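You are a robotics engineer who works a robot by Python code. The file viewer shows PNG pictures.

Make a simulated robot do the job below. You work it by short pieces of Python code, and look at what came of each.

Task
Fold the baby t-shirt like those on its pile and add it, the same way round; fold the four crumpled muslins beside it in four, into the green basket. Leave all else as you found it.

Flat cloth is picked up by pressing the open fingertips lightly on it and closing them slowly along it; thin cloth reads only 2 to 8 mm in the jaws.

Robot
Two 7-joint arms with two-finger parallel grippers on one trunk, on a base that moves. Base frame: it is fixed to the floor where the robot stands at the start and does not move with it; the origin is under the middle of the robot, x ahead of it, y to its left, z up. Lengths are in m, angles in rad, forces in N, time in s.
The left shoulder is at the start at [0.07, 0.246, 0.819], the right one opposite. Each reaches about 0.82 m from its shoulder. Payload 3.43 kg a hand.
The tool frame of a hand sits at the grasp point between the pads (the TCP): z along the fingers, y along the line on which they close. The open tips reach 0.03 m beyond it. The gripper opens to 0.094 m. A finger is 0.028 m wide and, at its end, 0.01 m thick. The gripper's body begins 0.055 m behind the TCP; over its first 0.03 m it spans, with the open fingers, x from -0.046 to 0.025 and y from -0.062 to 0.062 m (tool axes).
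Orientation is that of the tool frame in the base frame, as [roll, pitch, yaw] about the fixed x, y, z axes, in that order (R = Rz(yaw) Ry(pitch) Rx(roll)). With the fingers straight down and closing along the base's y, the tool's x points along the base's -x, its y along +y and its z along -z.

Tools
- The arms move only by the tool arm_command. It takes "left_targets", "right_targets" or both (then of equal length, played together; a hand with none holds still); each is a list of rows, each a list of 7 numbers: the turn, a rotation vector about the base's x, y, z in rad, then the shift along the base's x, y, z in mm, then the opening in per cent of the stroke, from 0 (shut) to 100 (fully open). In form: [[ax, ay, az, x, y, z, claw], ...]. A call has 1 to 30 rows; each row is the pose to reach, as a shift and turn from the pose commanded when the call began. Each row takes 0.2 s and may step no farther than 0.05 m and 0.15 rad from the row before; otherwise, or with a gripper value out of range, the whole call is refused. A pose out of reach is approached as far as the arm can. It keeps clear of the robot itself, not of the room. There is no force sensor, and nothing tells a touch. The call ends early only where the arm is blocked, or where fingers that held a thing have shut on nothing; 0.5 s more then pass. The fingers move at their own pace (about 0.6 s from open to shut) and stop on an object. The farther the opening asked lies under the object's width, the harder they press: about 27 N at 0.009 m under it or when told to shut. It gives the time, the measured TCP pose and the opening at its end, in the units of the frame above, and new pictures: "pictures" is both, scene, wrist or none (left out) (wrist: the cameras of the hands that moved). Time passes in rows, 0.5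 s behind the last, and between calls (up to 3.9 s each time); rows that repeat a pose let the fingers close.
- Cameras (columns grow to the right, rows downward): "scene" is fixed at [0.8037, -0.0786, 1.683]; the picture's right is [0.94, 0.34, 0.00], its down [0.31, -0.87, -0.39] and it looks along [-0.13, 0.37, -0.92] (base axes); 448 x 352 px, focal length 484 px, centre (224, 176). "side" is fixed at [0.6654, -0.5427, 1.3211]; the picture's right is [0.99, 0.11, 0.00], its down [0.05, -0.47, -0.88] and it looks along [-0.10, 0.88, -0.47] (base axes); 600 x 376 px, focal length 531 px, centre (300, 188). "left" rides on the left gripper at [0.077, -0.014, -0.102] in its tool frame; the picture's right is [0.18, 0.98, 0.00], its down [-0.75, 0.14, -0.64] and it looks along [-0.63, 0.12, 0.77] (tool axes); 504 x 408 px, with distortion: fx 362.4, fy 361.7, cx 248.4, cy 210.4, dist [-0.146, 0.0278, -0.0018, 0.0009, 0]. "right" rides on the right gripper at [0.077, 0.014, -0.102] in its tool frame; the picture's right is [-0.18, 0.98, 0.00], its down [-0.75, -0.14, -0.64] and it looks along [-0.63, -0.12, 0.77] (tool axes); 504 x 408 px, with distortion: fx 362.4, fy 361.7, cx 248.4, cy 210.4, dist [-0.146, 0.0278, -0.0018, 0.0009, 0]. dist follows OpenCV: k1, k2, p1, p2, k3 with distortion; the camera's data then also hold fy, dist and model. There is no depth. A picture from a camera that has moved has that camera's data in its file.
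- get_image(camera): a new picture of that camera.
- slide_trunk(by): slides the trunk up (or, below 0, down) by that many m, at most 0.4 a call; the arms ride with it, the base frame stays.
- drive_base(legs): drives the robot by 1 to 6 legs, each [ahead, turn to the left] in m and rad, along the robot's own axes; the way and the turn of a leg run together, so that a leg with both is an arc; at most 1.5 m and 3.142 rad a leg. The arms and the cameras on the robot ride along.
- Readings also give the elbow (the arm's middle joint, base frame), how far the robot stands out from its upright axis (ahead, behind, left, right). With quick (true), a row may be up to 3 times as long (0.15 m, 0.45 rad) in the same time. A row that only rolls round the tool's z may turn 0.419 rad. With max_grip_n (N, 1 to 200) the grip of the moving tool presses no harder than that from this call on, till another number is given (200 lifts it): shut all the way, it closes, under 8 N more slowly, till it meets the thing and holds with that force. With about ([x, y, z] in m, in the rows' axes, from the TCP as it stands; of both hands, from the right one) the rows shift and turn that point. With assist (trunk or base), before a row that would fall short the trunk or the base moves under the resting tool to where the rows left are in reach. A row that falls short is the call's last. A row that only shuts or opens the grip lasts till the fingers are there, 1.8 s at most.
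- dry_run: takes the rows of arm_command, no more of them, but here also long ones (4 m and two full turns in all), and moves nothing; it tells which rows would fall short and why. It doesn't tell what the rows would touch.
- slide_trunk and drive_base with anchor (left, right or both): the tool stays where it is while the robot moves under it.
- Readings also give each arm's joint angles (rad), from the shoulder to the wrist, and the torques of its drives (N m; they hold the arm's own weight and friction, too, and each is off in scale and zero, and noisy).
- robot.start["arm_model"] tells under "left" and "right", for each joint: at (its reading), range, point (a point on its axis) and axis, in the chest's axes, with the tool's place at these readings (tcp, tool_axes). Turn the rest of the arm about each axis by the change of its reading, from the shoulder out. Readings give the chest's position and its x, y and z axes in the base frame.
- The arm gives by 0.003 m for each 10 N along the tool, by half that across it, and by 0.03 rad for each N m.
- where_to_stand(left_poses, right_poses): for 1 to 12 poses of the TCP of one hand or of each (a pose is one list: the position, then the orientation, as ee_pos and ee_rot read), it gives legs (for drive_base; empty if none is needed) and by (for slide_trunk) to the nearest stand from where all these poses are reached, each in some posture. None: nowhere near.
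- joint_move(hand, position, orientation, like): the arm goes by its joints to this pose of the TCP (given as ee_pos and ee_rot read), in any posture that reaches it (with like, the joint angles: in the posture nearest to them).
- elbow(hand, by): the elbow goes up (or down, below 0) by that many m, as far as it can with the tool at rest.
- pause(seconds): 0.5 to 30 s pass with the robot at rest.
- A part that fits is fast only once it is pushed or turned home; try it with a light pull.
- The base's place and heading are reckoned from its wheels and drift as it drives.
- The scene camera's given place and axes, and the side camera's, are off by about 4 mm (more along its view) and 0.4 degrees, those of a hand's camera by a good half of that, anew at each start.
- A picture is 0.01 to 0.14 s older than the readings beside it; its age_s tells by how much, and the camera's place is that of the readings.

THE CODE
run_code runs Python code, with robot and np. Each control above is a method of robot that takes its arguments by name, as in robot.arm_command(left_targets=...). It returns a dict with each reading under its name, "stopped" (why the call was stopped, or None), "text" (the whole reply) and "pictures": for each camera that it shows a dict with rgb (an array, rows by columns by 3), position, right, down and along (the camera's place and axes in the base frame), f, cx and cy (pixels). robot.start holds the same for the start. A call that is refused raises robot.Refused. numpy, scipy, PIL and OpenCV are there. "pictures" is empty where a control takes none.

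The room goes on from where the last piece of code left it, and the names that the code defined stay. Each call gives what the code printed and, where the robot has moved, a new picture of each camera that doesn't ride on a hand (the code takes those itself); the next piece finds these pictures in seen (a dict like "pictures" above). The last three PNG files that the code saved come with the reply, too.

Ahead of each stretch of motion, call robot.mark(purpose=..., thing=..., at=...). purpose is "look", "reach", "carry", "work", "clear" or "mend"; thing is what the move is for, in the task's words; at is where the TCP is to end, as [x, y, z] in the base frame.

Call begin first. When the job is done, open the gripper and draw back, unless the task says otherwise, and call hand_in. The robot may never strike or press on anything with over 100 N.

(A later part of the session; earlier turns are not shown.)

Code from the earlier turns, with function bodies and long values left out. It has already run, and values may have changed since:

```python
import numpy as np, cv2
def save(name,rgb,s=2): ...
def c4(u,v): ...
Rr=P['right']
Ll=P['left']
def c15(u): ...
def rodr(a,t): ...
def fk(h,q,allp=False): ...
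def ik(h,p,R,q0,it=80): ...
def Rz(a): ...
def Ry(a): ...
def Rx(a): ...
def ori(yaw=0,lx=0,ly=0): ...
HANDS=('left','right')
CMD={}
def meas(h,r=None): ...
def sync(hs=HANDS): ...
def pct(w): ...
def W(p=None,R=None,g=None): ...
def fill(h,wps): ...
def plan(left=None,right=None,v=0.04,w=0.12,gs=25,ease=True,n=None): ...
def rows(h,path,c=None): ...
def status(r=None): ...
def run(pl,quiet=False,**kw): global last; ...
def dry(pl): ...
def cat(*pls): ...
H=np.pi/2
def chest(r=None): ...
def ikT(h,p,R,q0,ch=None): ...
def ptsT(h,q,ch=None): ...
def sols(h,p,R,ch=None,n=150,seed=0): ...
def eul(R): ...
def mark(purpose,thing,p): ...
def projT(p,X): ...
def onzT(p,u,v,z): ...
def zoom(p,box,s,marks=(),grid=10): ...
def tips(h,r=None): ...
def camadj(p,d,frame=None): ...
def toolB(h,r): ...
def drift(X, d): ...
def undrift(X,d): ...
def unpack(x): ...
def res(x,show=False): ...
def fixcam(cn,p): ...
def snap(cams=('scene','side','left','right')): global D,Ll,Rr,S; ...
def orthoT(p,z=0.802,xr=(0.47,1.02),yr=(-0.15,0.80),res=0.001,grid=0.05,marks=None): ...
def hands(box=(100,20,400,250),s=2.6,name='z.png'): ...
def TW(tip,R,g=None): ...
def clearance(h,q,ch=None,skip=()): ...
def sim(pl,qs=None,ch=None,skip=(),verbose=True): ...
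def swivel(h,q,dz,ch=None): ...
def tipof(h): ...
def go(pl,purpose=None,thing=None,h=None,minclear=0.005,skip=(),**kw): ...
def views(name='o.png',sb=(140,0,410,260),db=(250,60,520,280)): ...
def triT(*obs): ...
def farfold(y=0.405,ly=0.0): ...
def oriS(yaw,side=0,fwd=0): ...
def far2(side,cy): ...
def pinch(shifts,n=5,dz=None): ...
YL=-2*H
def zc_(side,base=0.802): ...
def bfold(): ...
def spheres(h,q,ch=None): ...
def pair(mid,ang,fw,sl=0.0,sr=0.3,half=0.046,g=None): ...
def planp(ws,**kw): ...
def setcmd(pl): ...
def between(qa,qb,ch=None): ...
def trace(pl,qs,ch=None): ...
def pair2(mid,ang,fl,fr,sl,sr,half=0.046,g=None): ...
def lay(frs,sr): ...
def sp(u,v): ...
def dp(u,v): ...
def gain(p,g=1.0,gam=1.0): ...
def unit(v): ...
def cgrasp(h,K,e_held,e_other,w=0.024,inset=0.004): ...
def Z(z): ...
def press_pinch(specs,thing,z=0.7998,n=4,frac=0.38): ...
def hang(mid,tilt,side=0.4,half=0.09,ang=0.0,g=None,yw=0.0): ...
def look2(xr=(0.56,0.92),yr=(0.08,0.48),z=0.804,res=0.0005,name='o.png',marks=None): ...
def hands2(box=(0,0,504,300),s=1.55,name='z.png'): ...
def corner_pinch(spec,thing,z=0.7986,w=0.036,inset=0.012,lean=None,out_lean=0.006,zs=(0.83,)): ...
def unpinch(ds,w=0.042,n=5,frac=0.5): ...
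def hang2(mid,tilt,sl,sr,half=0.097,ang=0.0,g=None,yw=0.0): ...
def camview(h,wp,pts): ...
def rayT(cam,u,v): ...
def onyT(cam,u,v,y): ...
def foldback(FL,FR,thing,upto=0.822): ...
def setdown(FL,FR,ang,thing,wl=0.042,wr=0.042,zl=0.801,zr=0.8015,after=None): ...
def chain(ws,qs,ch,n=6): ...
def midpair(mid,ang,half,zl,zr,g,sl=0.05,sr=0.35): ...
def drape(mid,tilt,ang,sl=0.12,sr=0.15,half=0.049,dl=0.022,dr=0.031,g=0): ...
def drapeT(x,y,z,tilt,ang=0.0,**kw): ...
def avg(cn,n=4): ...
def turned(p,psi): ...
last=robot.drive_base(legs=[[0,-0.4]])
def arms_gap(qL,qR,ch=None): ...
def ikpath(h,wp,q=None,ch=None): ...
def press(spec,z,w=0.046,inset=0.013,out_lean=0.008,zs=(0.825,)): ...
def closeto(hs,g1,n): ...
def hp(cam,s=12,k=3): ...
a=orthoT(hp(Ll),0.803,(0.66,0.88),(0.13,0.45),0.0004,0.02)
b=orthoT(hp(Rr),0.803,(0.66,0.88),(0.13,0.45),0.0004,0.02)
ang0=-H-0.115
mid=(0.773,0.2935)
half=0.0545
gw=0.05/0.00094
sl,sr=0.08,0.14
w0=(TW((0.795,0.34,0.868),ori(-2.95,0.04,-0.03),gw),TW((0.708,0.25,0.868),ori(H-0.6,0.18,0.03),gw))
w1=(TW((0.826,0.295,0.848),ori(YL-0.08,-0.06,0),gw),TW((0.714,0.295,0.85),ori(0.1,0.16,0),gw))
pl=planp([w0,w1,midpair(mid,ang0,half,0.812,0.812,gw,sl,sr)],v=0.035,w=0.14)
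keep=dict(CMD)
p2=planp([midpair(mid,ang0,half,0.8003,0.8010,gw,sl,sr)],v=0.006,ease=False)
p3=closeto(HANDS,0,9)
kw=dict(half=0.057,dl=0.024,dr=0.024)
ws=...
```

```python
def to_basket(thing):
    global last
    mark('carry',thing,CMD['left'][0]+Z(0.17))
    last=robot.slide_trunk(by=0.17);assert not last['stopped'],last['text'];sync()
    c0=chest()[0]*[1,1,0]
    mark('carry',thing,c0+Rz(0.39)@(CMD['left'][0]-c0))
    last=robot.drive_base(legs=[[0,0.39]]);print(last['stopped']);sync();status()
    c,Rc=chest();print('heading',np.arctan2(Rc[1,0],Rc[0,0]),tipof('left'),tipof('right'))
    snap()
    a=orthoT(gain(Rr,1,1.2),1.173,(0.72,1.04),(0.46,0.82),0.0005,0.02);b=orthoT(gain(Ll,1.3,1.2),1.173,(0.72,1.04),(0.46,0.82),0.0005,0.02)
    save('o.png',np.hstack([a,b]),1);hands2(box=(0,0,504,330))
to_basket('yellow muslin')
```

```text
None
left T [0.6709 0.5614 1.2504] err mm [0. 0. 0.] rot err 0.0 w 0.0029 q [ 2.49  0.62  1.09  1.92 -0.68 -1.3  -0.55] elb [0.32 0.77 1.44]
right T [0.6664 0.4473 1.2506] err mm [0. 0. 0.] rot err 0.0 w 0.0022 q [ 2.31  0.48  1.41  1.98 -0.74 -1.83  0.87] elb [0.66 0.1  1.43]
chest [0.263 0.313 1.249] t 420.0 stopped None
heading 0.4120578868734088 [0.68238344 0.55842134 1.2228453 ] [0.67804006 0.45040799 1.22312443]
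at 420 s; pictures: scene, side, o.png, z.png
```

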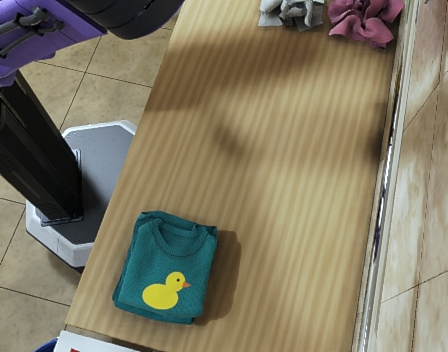

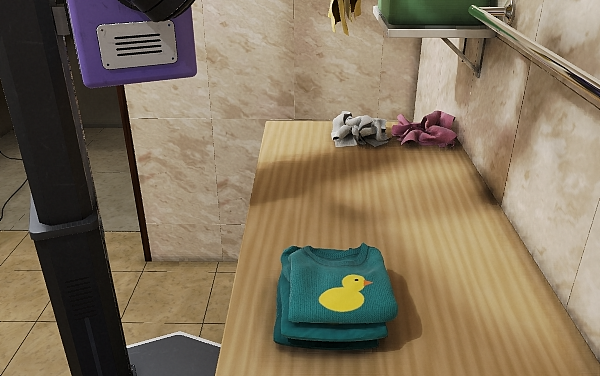

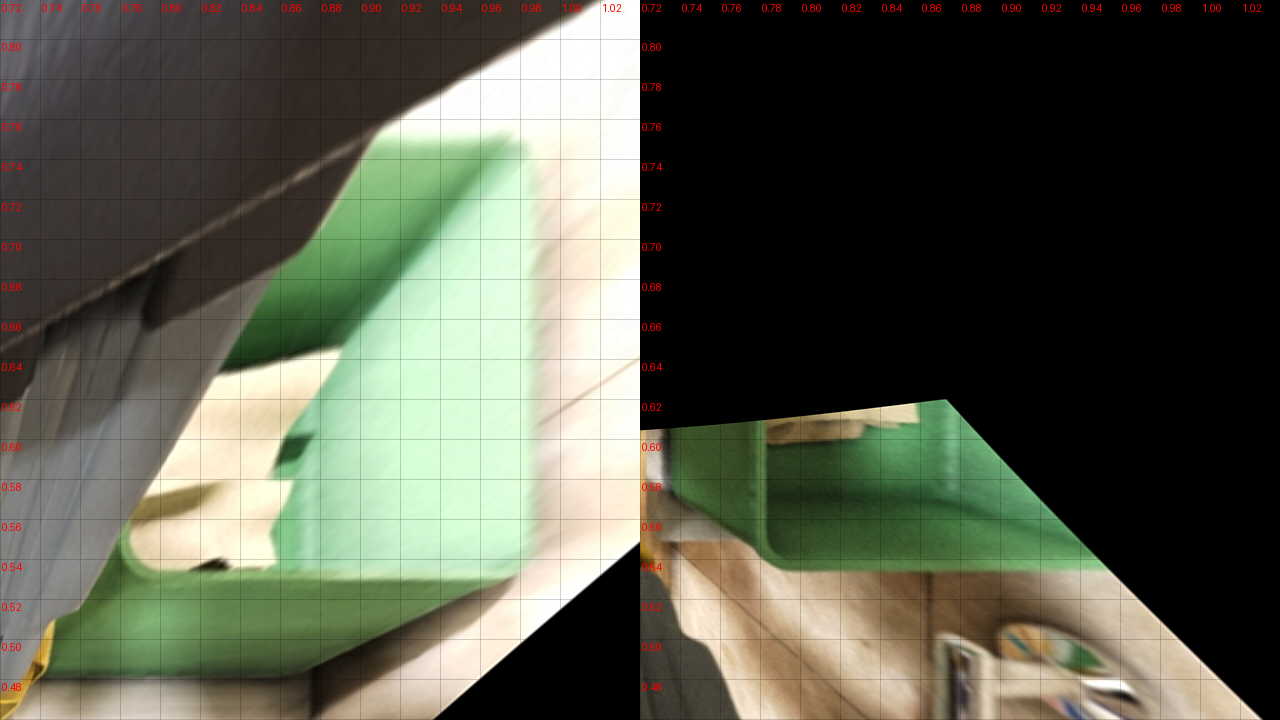

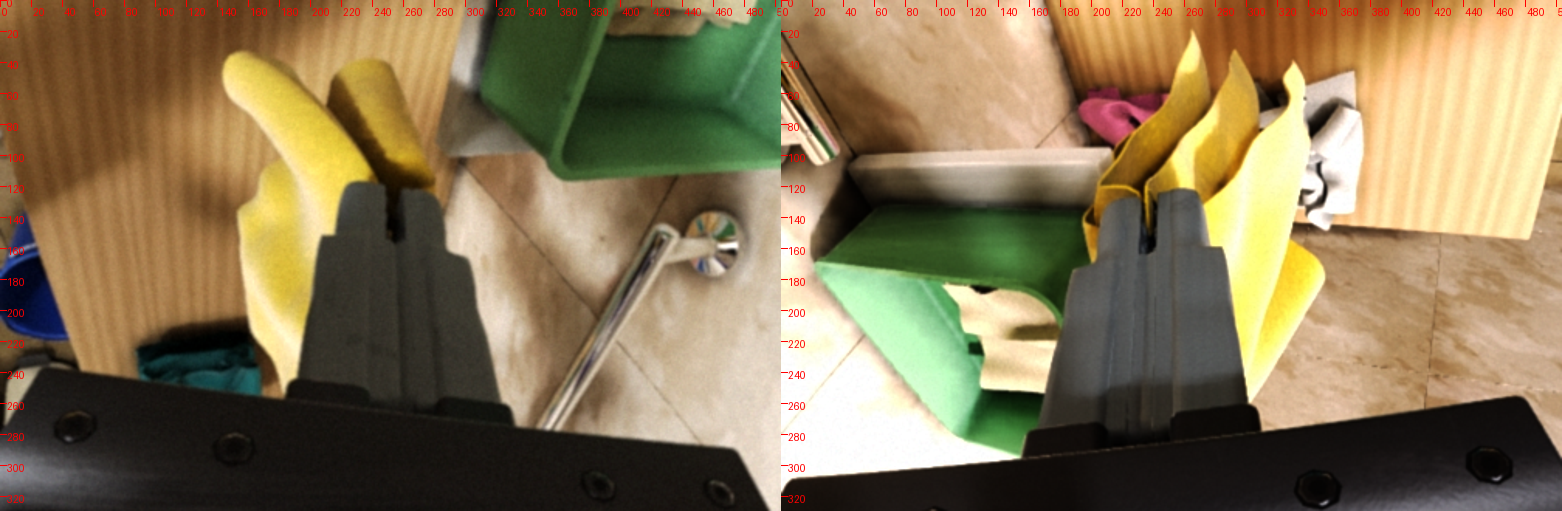

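```python
import inspect
status()
```

```text
left T [0.6709 0.5614 1.2504] err mm [0. 0. 0.] rot err 0.0 w 0.0029 q [ 2.49  0.62  1.09  1.92 -0.68 -1.3  -0.55] elb [0.32 0.77 1.44]
right T [0.6664 0.4473 1.2506] err mm [0. 0. 0.] rot err 0.0 w 0.0022 q [ 2.31  0.48  1.41  1.98 -0.74 -1.83  0.87] elb [0.66 0.1  1.43]
chest [0.263 0.313 1.249] t 420.0 stopped None
at 420 s; pictures: none, as the robot has not moved
```

```python
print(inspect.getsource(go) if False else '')
snap()
views('o.png',sb=(120,0,448,260),db=(200,0,560,300))
hands2(box=(0,0,504,408),s=1.5)
print(tipof('left'),tipof('right'))
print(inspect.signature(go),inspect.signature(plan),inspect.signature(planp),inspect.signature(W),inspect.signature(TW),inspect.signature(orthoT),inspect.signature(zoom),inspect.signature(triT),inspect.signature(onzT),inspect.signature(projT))
```

```text
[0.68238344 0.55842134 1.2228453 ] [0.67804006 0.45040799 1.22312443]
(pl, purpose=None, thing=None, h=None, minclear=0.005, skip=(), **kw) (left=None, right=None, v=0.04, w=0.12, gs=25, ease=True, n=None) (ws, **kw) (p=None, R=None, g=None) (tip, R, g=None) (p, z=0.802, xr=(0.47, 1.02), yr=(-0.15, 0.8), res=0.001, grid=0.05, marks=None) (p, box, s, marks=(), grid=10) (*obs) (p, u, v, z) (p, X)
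at 421 s; pictures: o.png, z.png
```

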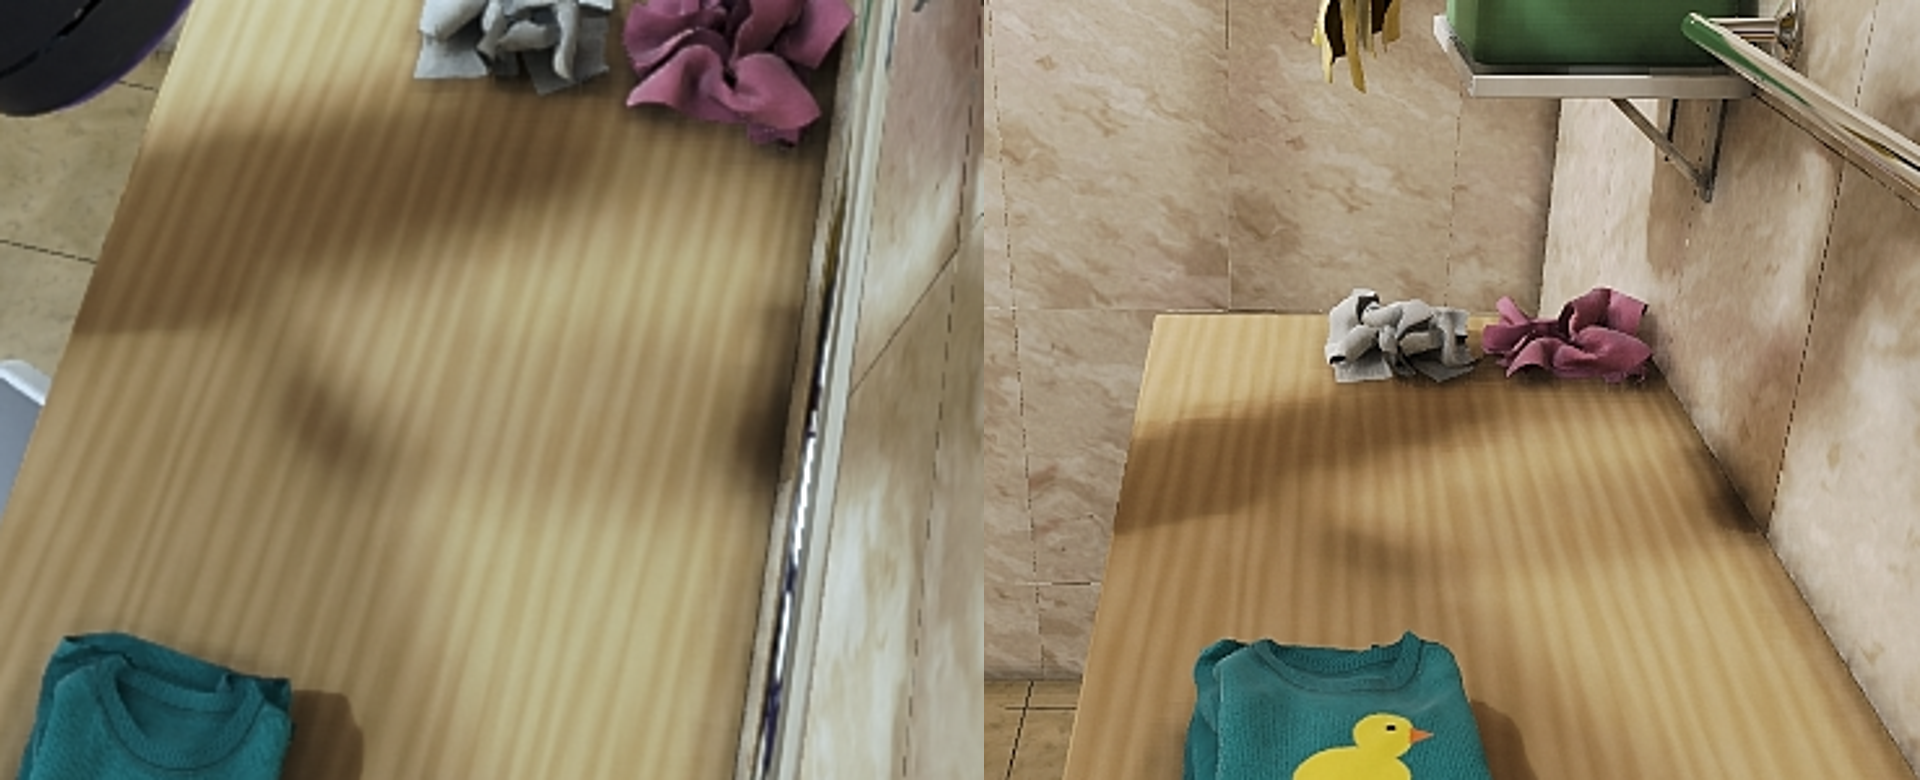

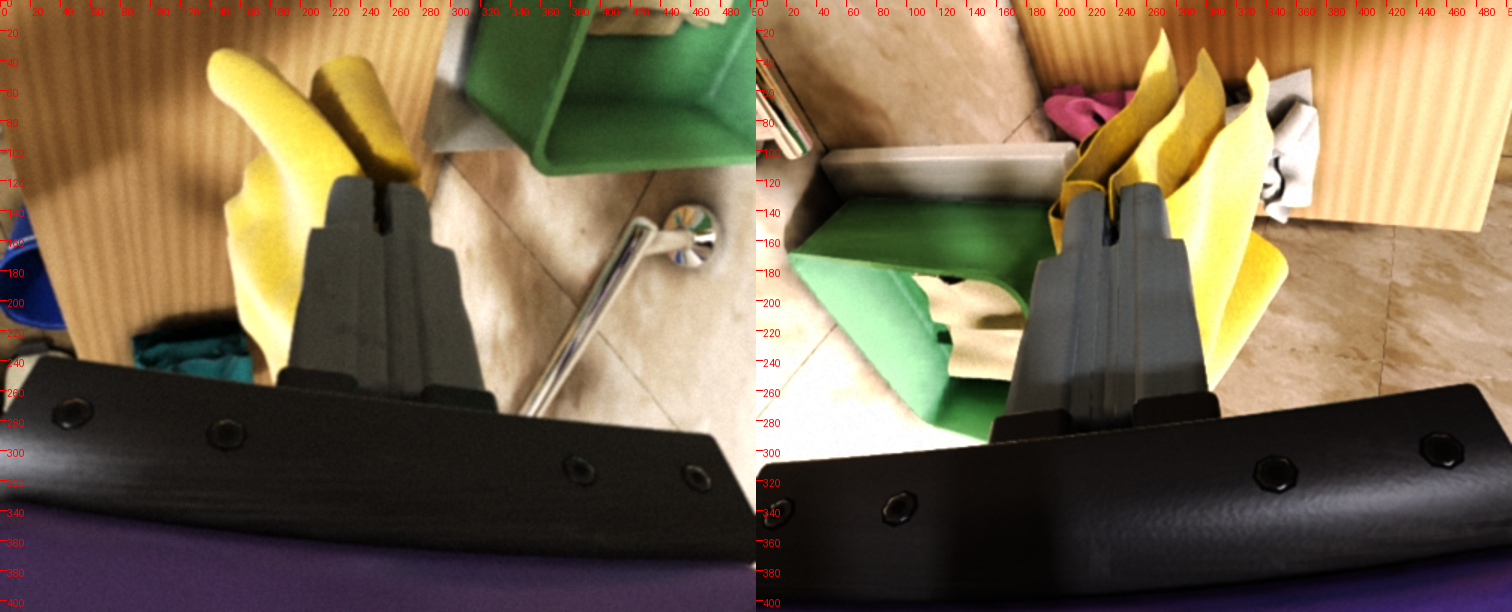

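```python
kw=dict(sl=0.08,sr=0.12,half=0.057,dl=0.024,dr=0.024)
yb=0.635;zs=1.12
wsA=[drapeT(0.715,0.555,1.315,.7,**kw),drapeT(0.82,0.625,1.325,.82,**kw),drapeT(0.918,yb,1.312,.88,**kw),drapeT(0.93,yb,1.265,.88,**kw)]
wsB=[drapeT(x,yb,zs+h,t,**kw) for x,h,t in [(0.97,0.11,.92),(0.94,0.106,.82),(0.908,0.085,.68),(0.876,0.055,.52),(0.85,0.028,.42),(0.835,0.008,.38)]]
pl=planp(wsA+wsB,v=0.028)
print(len(pl['left']))
sim(pl,skip=('basket',))
for w in wsA+wsB: print([ (w[i][0]+0.03*w[i][1][:,2]).round(3) for i in (0,1)])
```

```text
24
left end q [ 2.    0.44  1.1   1.2  -0.76 -1.28 -1.  ] max ik err 0.0001 elbow [0.42 0.76 1.35] clear (0.026, 'bfront', 'body', 22)
right end q [ 1.85  0.11  1.42  1.17 -1.13 -1.68  0.4 ] max ik err 0.0 elbow [0.68 0.23 1.32] clear (0.025, 'bfront', 'body', 22)
between arms (0.016, 'box', 'box', 0)
[array([0.715, 0.61 , 1.315]), array([0.715, 0.501, 1.315])]
[array([0.82 , 0.68 , 1.325]), array([0.82 , 0.571, 1.325])]
[array([0.918, 0.69 , 1.312]), array([0.918, 0.581, 1.312])]
[array([0.93 , 0.69 , 1.265]), array([0.93 , 0.581, 1.265])]
[array([0.97, 0.69, 1.23]), array([0.97 , 0.581, 1.23 ])]
[array([0.94 , 0.69 , 1.226]), array([0.94 , 0.581, 1.226])]
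[array([0.908, 0.69 , 1.205]), array([0.908, 0.581, 1.205])]
[array([0.876, 0.69 , 1.175]), array([0.876, 0.581, 1.175])]
[array([0.85 , 0.69 , 1.148]), array([0.85 , 0.581, 1.148])]
[array([0.835, 0.69 , 1.128]), array([0.835, 0.581, 1.128])]
at 421 s; pictures: none, as the robot has not moved
```

```python
go(planp(wsA,v=0.03),'carry','yellow muslin',skip=('basket',))
status();snap();hands2(box=(0,0,504,330))
```

```text
left end q [ 2.05  0.38  1.2   1.04 -0.96 -0.89 -1.16] max ik err 0.0 elbow [0.43 0.74 1.37] clear (0.09, 'wall', 'body', 14)
right end q [ 2.01  0.05  1.36  1.02 -1.47 -1.59  0.27] max ik err 0.0 elbow [0.66 0.24 1.37] clear (0.089, 'wall', 'body', 14)
between arms (0.016, 'box', 'box', 0)
left T [0.9058 0.6931 1.2842] err mm [-1.1  0.6  0.1] rot err 0.003 w 0.0029 q [ 2.05  0.38  1.19  1.04 -0.95 -0.88 -1.16] elb [0.43 0.74 1.37]
right T [0.9056 0.5784 1.284 ] err mm [-1.3  1.1 -0.1] rot err 0.003 w 0.0022 q [ 2.03  0.04  1.32  1.02 -1.44 -1.57  0.27] elb [0.66 0.24 1.37]
chest [0.263 0.314 1.249] t 424.3 stopped None
left T [0.9058 0.6931 1.2842] err mm [-1.1  0.6  0.1] rot err 0.003 w 0.0029 q [ 2.05  0.38  1.19  1.04 -0.95 -0.88 -1.16] elb [0.43 0.74 1.37]
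right T [0.9056 0.5784 1.284 ] err mm [-1.3  1.1 -0.1] rot err 0.003 w 0.0022 q [ 2.03  0.04  1.32  1.02 -1.44 -1.57  0.27] elb [0.66 0.24 1.37]
chest [0.263 0.314 1.249] t 424.3 stopped None
at 424 s; pictures: scene, side, z.png
```

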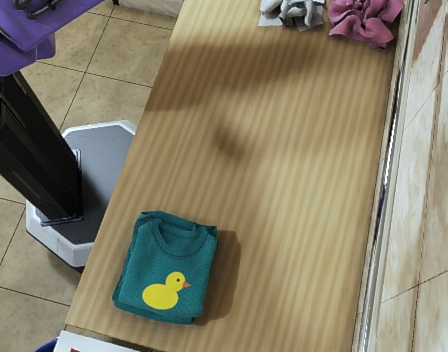

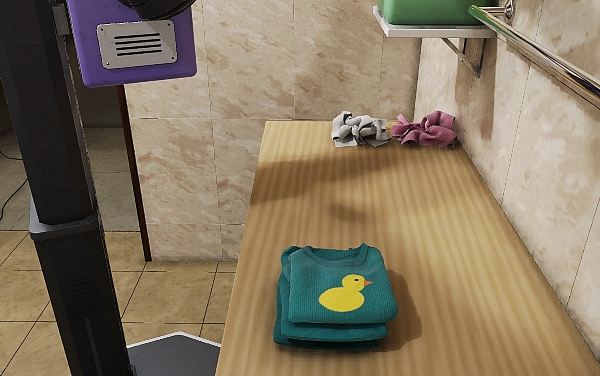

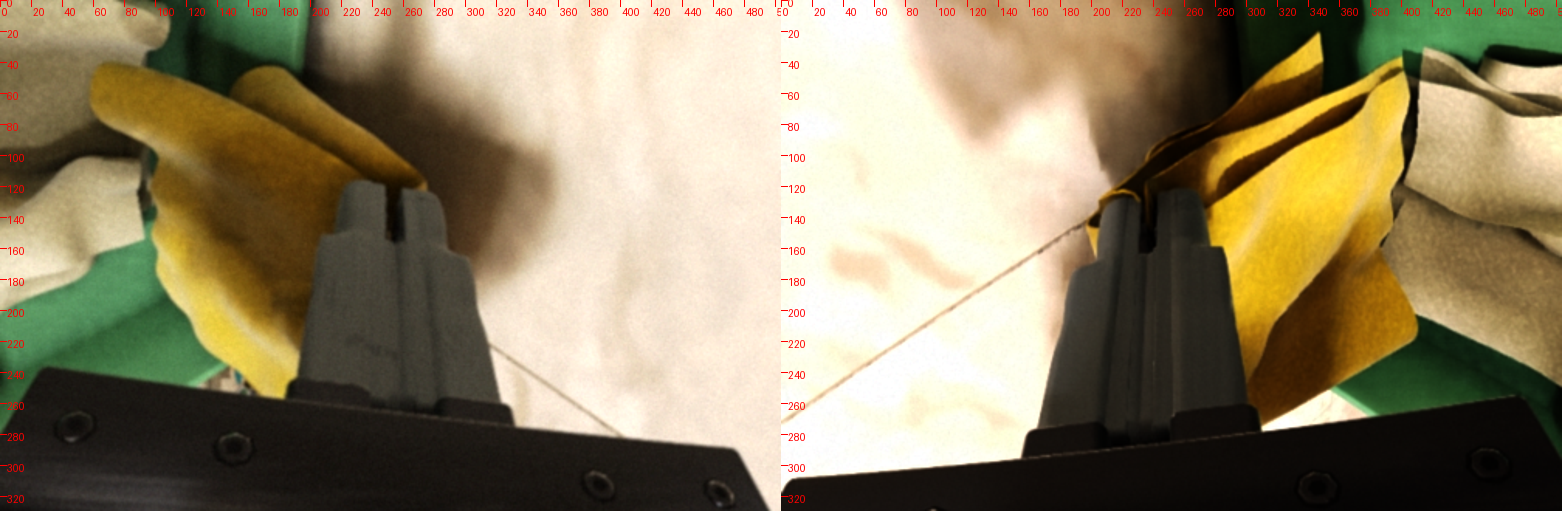

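```python
for nm,p,u,v in [('R rear corner',Rr,348,22),('R front corner',Rr,400,38),('R spine front',Rr,410,215),('L spine front a',Ll,65,42),('L spine front b',Ll,60,70),('L spine rear',Ll,165,44)]:
    print(nm,[onzT(p,u,v,z).round(3) for z in (1.14,1.155,1.17)])
print(triT((Rr,408,218),(Ll,60,68)),triT((Rr,409,205),(Ll,64,42)))
a=orthoT(gain(Rr,1,1.2),1.155,(0.82,1.02),(0.5,0.78),0.0004,0.02);b=orthoT(gain(Ll,1.3,1.2),1.155,(0.82,1.02),(0.5,0.78),0.0004,0.02)
save('o.png',np.hstack([a,b]),1)
```

```text
R rear corner [array([0.974, 0.578, 1.14 ]), array([0.962, 0.572, 1.155]), array([0.95 , 0.565, 1.17 ])]
R front corner [array([0.936, 0.581, 1.14 ]), array([0.928, 0.574, 1.155]), array([0.919, 0.567, 1.17 ])]
R spine front [array([0.911, 0.716, 1.14 ]), array([0.904, 0.698, 1.155]), array([0.898, 0.681, 1.17 ])]
L spine front a [array([0.917, 0.695, 1.14 ]), array([0.91 , 0.701, 1.155]), array([0.903, 0.707, 1.17 ])]
L spine front b [array([0.912, 0.679, 1.14 ]), array([0.906, 0.687, 1.155]), array([0.899, 0.694, 1.17 ])]
L spine rear [array([0.99, 0.68, 1.14]), array([0.977, 0.687, 1.155]), array([0.965, 0.695, 1.17 ])]
(array([0.9017, 0.6921, 1.1636]), [0.0, 0.0]) (array([0.9116, 0.6982, 1.1478]), [0.0014, 0.0014])
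at 424 s; pictures: o.png
```

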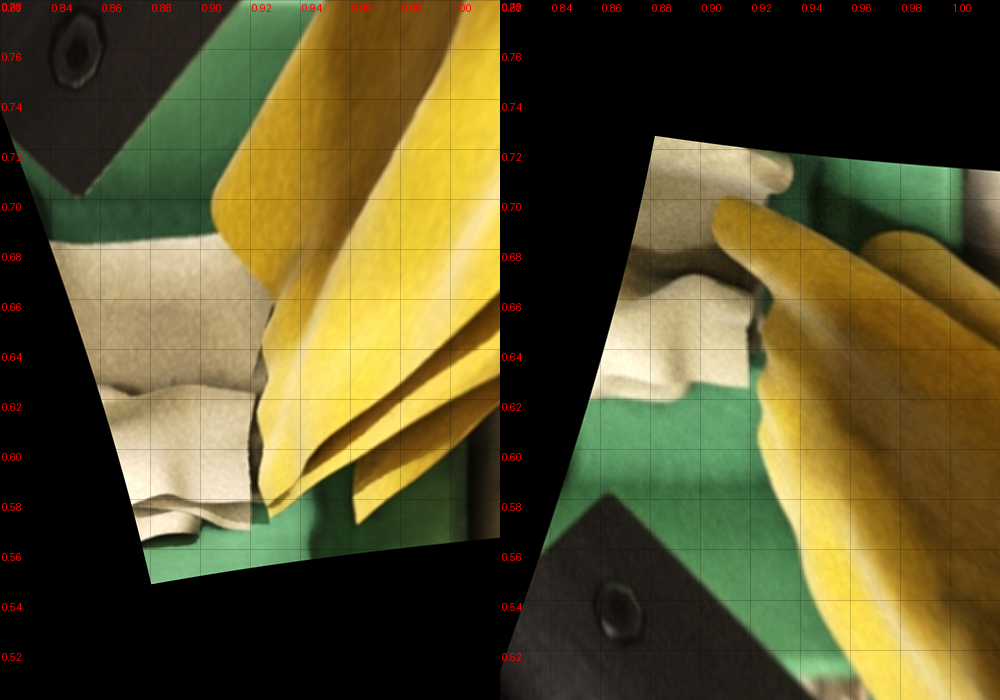

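```python
def dT(x,y,z,t,dz=0.0,ang=0.0,**k):
    kk=dict(kw);kk.update(k)
    a,b=drapeT(x,y,z,t,ang,**kk)
    return W(a[0]+Z(dz),a[1],a[2]),W(b[0]-Z(dz),b[1],b[2])
yb=0.628
ws=[dT(0.966,yb,1.256,.92,0.003),dT(0.964,yb,1.237,.9,0.005),dT(0.936,yb,1.229,.82,0.005),dT(0.905,yb,1.210,.68,0.005)]
go(planp(ws,v=0.02),'carry','yellow muslin',skip=('basket',))
snap();hands2(box=(0,0,504,330))
```

```text
left end q [ 2.03  0.35  1.16  1.04 -0.85 -1.07 -1.1 ] max ik err 0.0001 elbow [0.43 0.74 1.36] clear (0.058, 'wall', 'body', 2)
right end q [ 1.97  0.1   1.34  1.09 -1.31 -1.6   0.3 ] max ik err 0.0 elbow [0.67 0.23 1.35] clear (0.052, 'bright', 'body', 6)
between arms (0.017, 'box', 'box', 1)
left T [0.8856 0.6861 1.2378] err mm [-0.5  0.6 -0.5] rot err 0.005 w 0.0029 q [ 2.04  0.35  1.15  1.05 -0.84 -1.05 -1.11] elb [0.43 0.74 1.36]
right T [0.8852 0.5716 1.229 ] err mm [-1.   1.3  0.7] rot err 0.003 w 0.0022 q [ 1.95  0.1   1.37  1.09 -1.32 -1.62  0.3 ] elb [0.68 0.23 1.35]
chest [0.263 0.314 1.249] t 427.9 stopped None
at 428 s; pictures: scene, side, z.png
```

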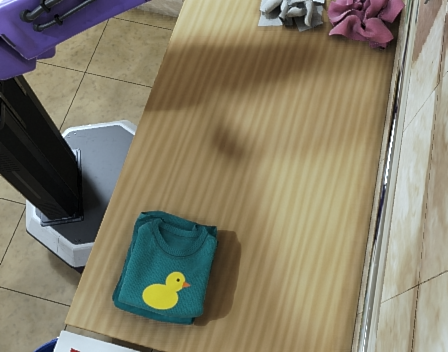

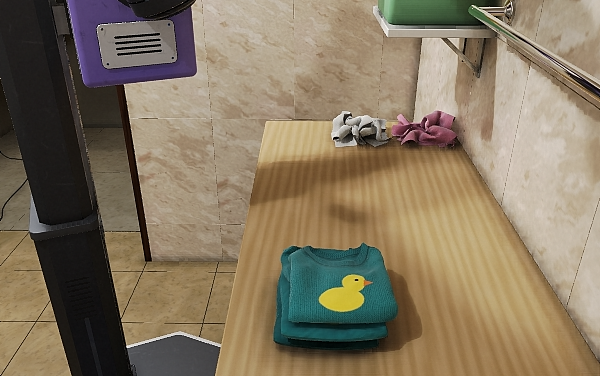

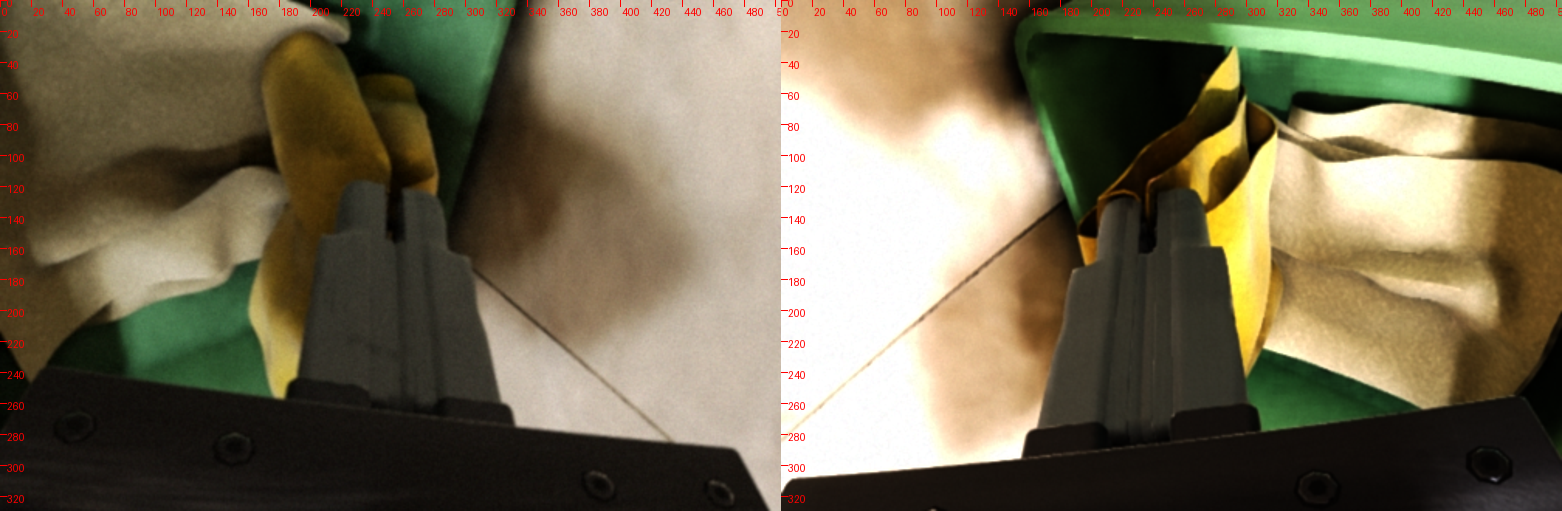

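```python
ws=[dT(0.873,yb,1.181,.52,0.004),dT(0.848,yb,1.154,.42,0.003),dT(0.832,yb,1.137,.36,0.002)]
go(planp(ws,v=0.02),'carry','yellow muslin',skip=('basket',))
snap();hands2(box=(0,0,504,330))
a=orthoT(gain(Rr,1,1.5),1.125,(0.78,1.0),(0.52,0.76),0.0003,0.02);b=orthoT(gain(Ll,1.3,1.5),1.125,(0.78,1.0),(0.52,0.76),0.0003,0.02)
save('o.png',np.hstack([a,b]),1)
```

```text
left end q [ 2.04  0.41  1.07  1.19 -0.7  -1.31 -0.99] max ik err 0.0002 elbow [0.42 0.75 1.36] clear (0.034, 'bfront', 'body', 4)
right end q [ 1.87  0.14  1.4   1.19 -1.08 -1.69  0.39] max ik err 0.0 elbow [0.69 0.22 1.33] clear (0.029, 'bfront', 'body', 4)
between arms (0.017, 'box', 'box', 5)
left T [0.8207 0.6862 1.1674] err mm [-0.7  0.7  0.3] rot err 0.006 w 0.0029 q [ 2.04  0.42  1.08  1.19 -0.71 -1.3  -0.99] elb [0.42 0.75 1.36]
right T [0.8205 0.5714 1.1628] err mm [-0.9  1.1 -0.2] rot err 0.005 w 0.0022 q [ 1.88  0.13  1.4   1.19 -1.08 -1.69  0.4 ] elb [0.68 0.22 1.33]
chest [0.263 0.314 1.249] t 430.5 stopped None
at 430 s; pictures: scene, side, z.png, o.png
```

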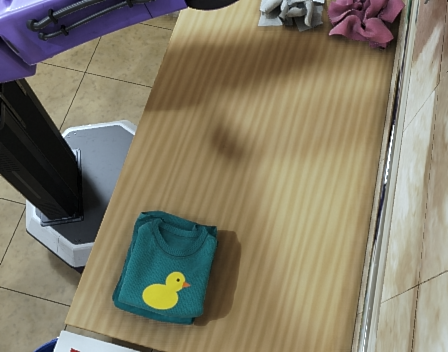

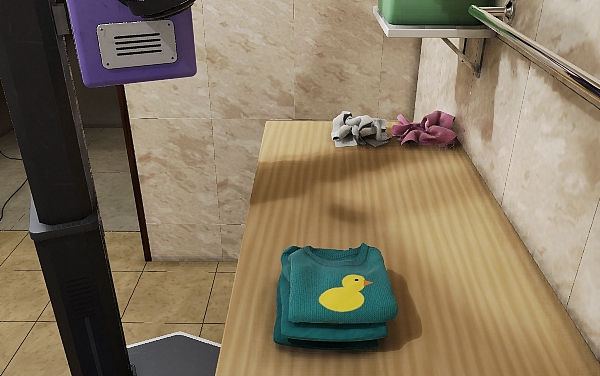

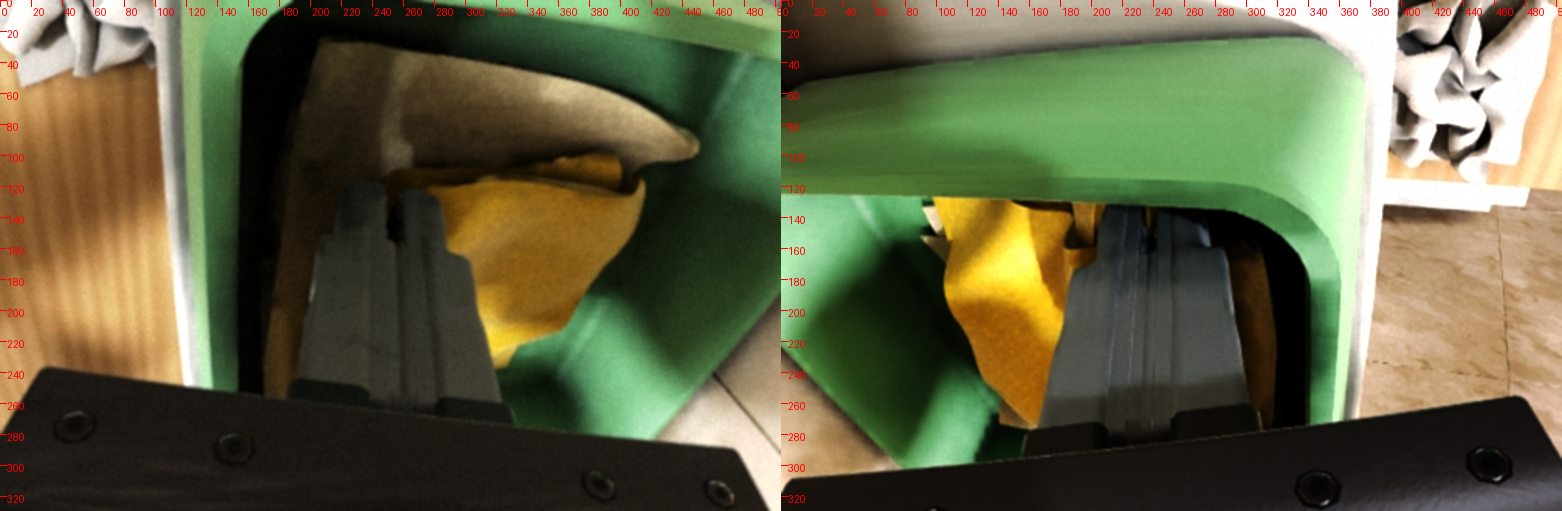

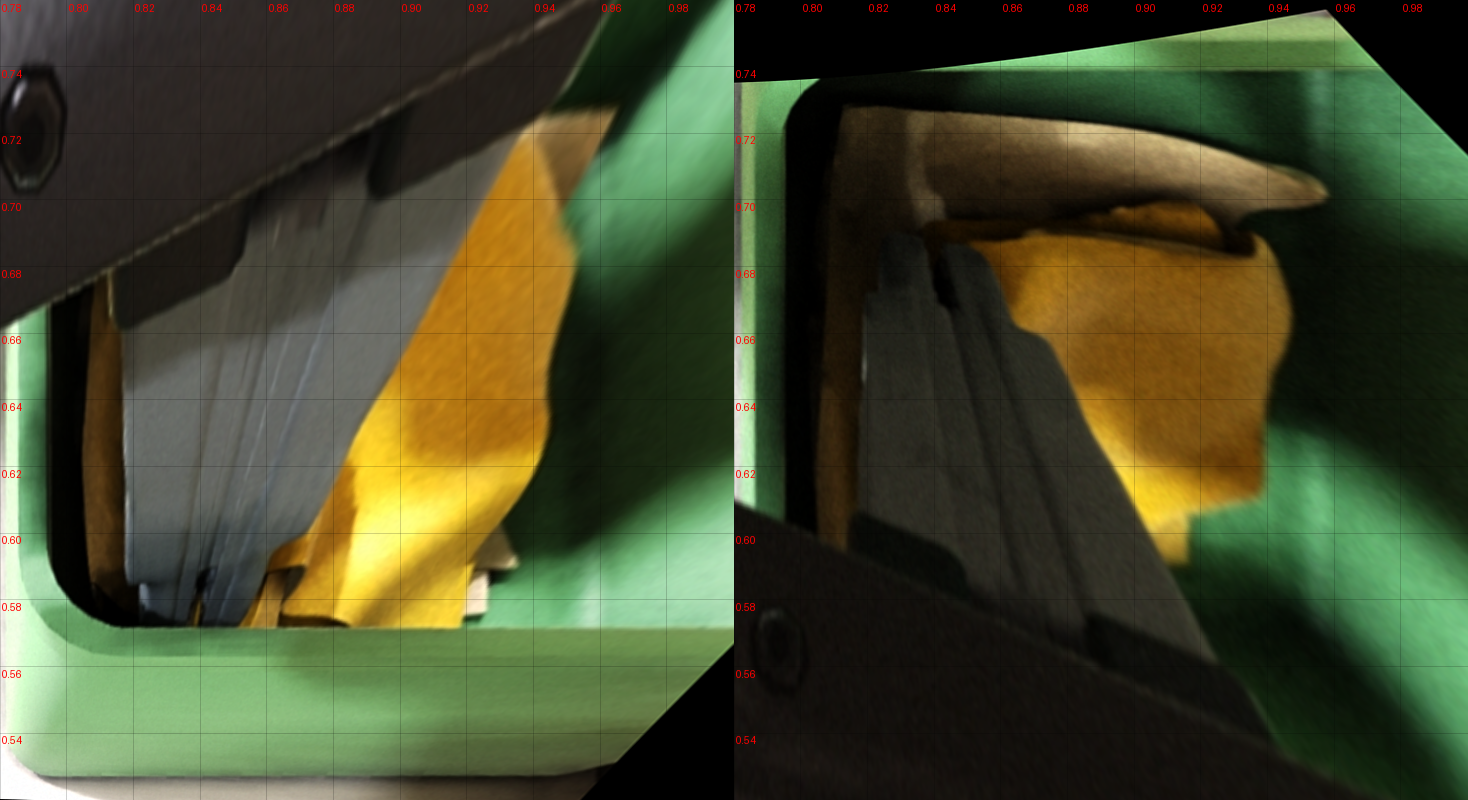

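```python
p1=planp([dT(0.823,yb,1.132,.36,0.002)],v=0.008,ease=False)
keep=dict(CMD);setcmd(p1)
p2=closeto(HANDS,15,2);setcmd(p2)
p3=planp([dT(0.813,yb,1.146,.33,0.002,g=15),dT(0.812,yb,1.172,.28,0.002,g=15),dT(0.812,yb+0.005,1.235,.3,0.0,g=15)],v=0.02)
CMD.update(keep)
pl=cat(p1,p2,p3);sim(pl,skip=('basket',))
go(cat(p1,p2),'carry','yellow muslin',skip=('basket',))
go(p3,'clear','yellow muslin',skip=('basket',))
snap();hands2(box=(0,0,504,330))
a=orthoT(gain(Rr,1,1.5),1.13,(0.78,1.0),(0.52,0.76),0.0003,0.02);b=orthoT(gain(Ll,1.3,1.5),1.13,(0.78,1.0),(0.52,0.76),0.0003,0.02)
save('o.png',np.hstack([a,b]),1)
```

```text
left end q [ 2.16  0.37  1.12  1.04 -0.48 -1.63 -0.93] max ik err 0.0001 elbow [0.42 0.74 1.39] clear (0.038, 'bfront', 'body', 0)
right end q [ 2.01  0.05  1.49  1.01 -0.81 -1.92  0.39] max ik err 0.0001 elbow [0.66 0.24 1.37] clear (0.035, 'bfront', 'body', 0)
between arms (0.017, 'box', 'box', 10)
left end q [ 2.05  0.44  1.07  1.25 -0.72 -1.29 -0.97] max ik err 0.0001 elbow [0.42 0.76 1.36] clear (0.038, 'bfront', 'body', 0)
right end q [ 1.88  0.14  1.4   1.23 -1.08 -1.68  0.42] max ik err 0.0001 elbow [0.69 0.22 1.33] clear (0.035, 'bfront', 'body', 0)
between arms (0.017, 'box', 'box', 3)
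left T [0.812  0.686  1.1621] err mm [-0.4  0.6  0. ] rot err 0.004 w 0.0141 q [ 2.05  0.45  1.06  1.25 -0.72 -1.28 -0.97] elb [0.41 0.76 1.36]
right T [0.8118 0.5713 1.1578] err mm [-0.7  1.  -0.2] rot err 0.004 w 0.0144 q [ 1.88  0.14  1.39  1.24 -1.08 -1.67  0.42] elb [0.69 0.22 1.33]
chest [0.263 0.315 1.249] t 431.9 stopped None
left end q [ 2.16  0.36  1.12  1.04 -0.47 -1.63 -0.93] max ik err 0.0 elbow [0.42 0.74 1.39] clear (0.053, 'bfront', 'body', 0)
right end q [ 2.02  0.05  1.48  1.01 -0.81 -1.91  0.39] max ik err 0.0 elbow [0.66 0.24 1.37] clear (0.05, 'bfront', 'body', 0)
between arms (0.017, 'box', 'box', 6)
left T [0.803  0.6915 1.2635] err mm [-0.2  1.  -0.1] rot err 0.001 w 0.0141 q [ 2.16  0.37  1.13  1.04 -0.48 -1.64 -0.93] elb [0.42 0.74 1.39]
right T [0.8029 0.5765 1.2638] err mm [-0.2  1.2  0.2] rot err 0.004 w 0.0144 q [ 2.02  0.05  1.48  1.   -0.8  -1.91  0.39] elb [0.66 0.24 1.37]
chest [0.263 0.315 1.248] t 434.0 stopped None
at 434 s; pictures: scene, side, z.png, o.png
```

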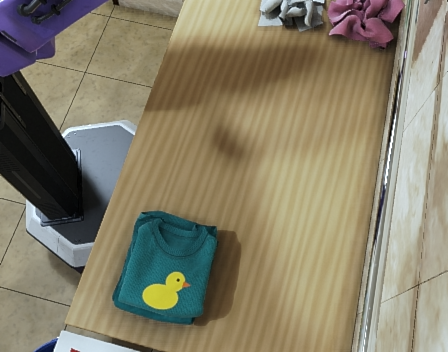

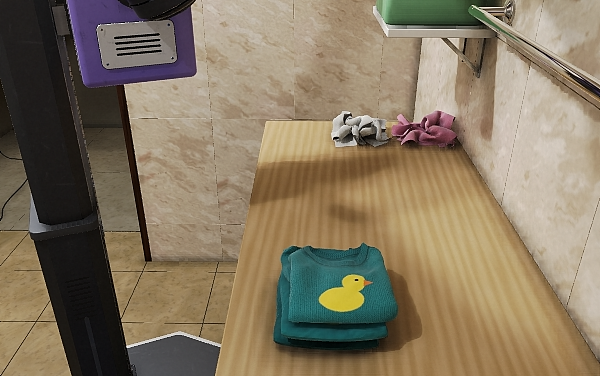

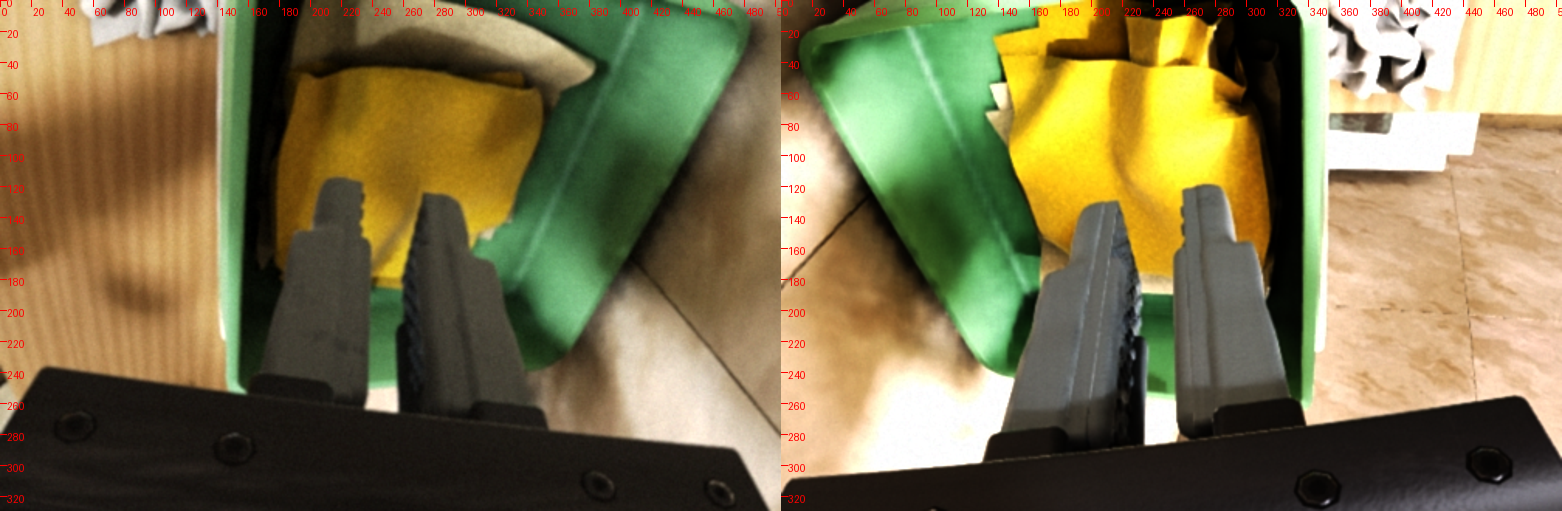

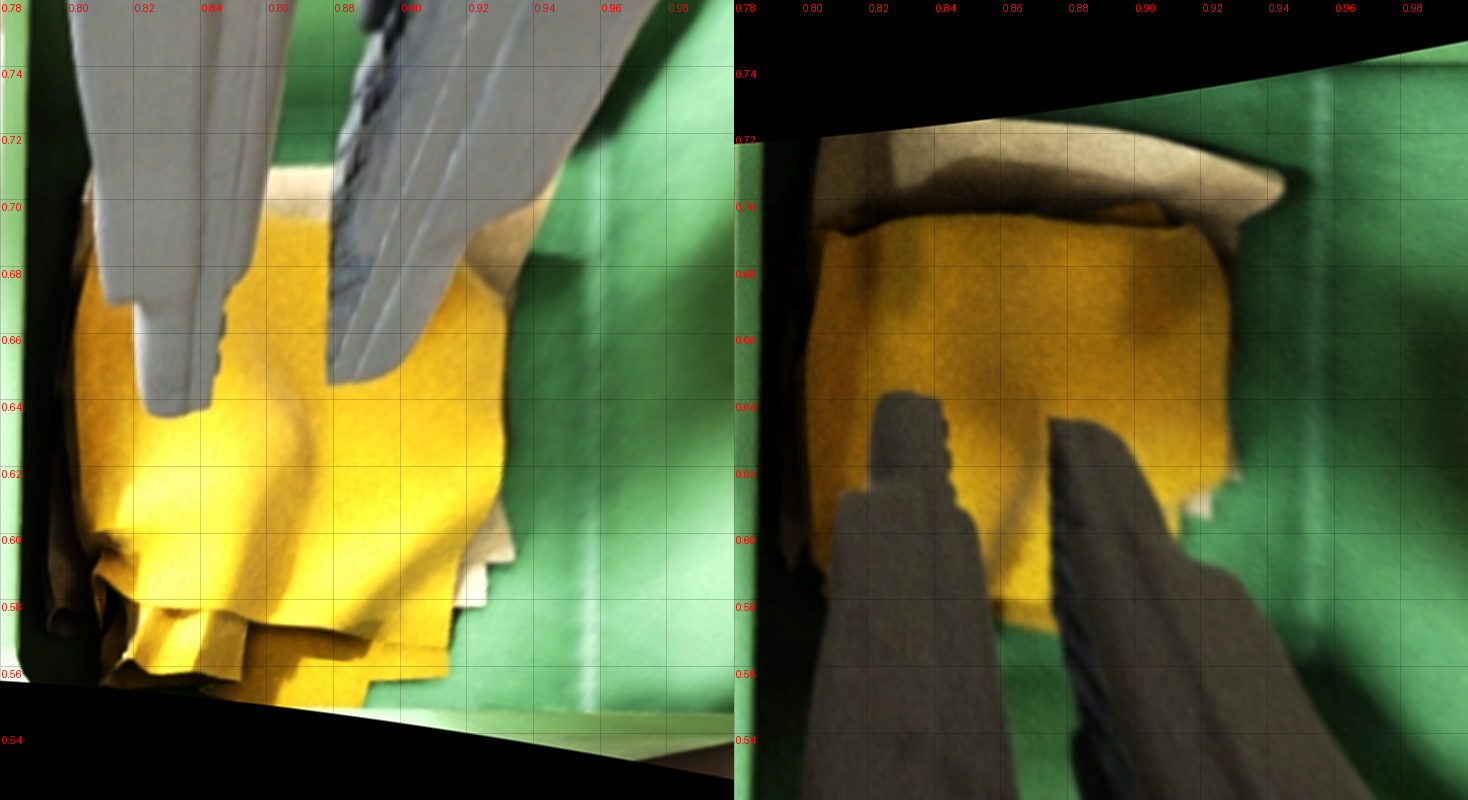

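```python
ws=[hang2((0.73,0.648,1.255),0.35,0.14,0.17,0.065),hang2((0.635,0.64,1.235),0.15,0.1,0.2,0.085,g=40)]
pl=planp(ws,v=0.04);go(pl,'clear','yellow muslin',skip=('basket',))
snap();L1,R1=Ll,Rr
mark('reach','white muslin',CMD['left'][0]-Z(0.17))
last=robot.slide_trunk(by=-0.17);print(last['stopped']);sync();status()
snap();L2,R2=Ll,Rr
hands2(box=(0,0,504,330))
save('o.png',np.hstack([zoom(gain(L1,1.25,1.3),(0,0,504,330),1.55,grid=20),zoom(gain(R1,1,2),(0,0,504,330),1.55,grid=20)]),1)
```

```text
left end q [ 2.46  0.87  1.01  1.68 -0.39 -1.83 -0.73] max ik err 0.0 elbow [0.28 0.81 1.4 ] clear (0.146, 'bfront', 'body', 0)
right end q [ 2.16  0.22  1.54  1.61 -0.63 -1.79  0.79] max ik err 0.0 elbow [0.66 0.18 1.41] clear (0.145, 'bright', 'body', 0)
between arms (0.028, 'box', 'box', 0)
left T [0.6299 0.7295 1.2647] err mm [-0.6  1.5  0.2] rot err 0.007 w 0.0371 q [ 2.47  0.87  1.    1.68 -0.39 -1.82 -0.74] elb [0.27 0.81 1.4 ]
right T [0.6302 0.5501 1.2639] err mm [-0.4  1.1 -0.2] rot err 0.005 w 0.0378 q [ 2.15  0.21  1.55  1.61 -0.63 -1.8   0.8 ] elb [0.66 0.18 1.41]
chest [0.263 0.315 1.249] t 435.9 stopped None
None
left T [0.6303 0.7288 1.0953] err mm [0. 0. 0.] rot err 0.0 w 0.0371 q [ 2.45  0.87  1.03  1.68 -0.39 -1.83 -0.72] elb [0.28 0.81 1.23]
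right T [0.6295 0.5501 1.0947] err mm [0. 0. 0.] rot err 0.0 w 0.0378 q [ 2.15  0.21  1.55  1.61 -0.63 -1.8   0.8 ] elb [0.66 0.18 1.24]
chest [0.263 0.314 1.079] t 438.5 stopped None
at 439 s; pictures: scene, side, z.png, o.png
```

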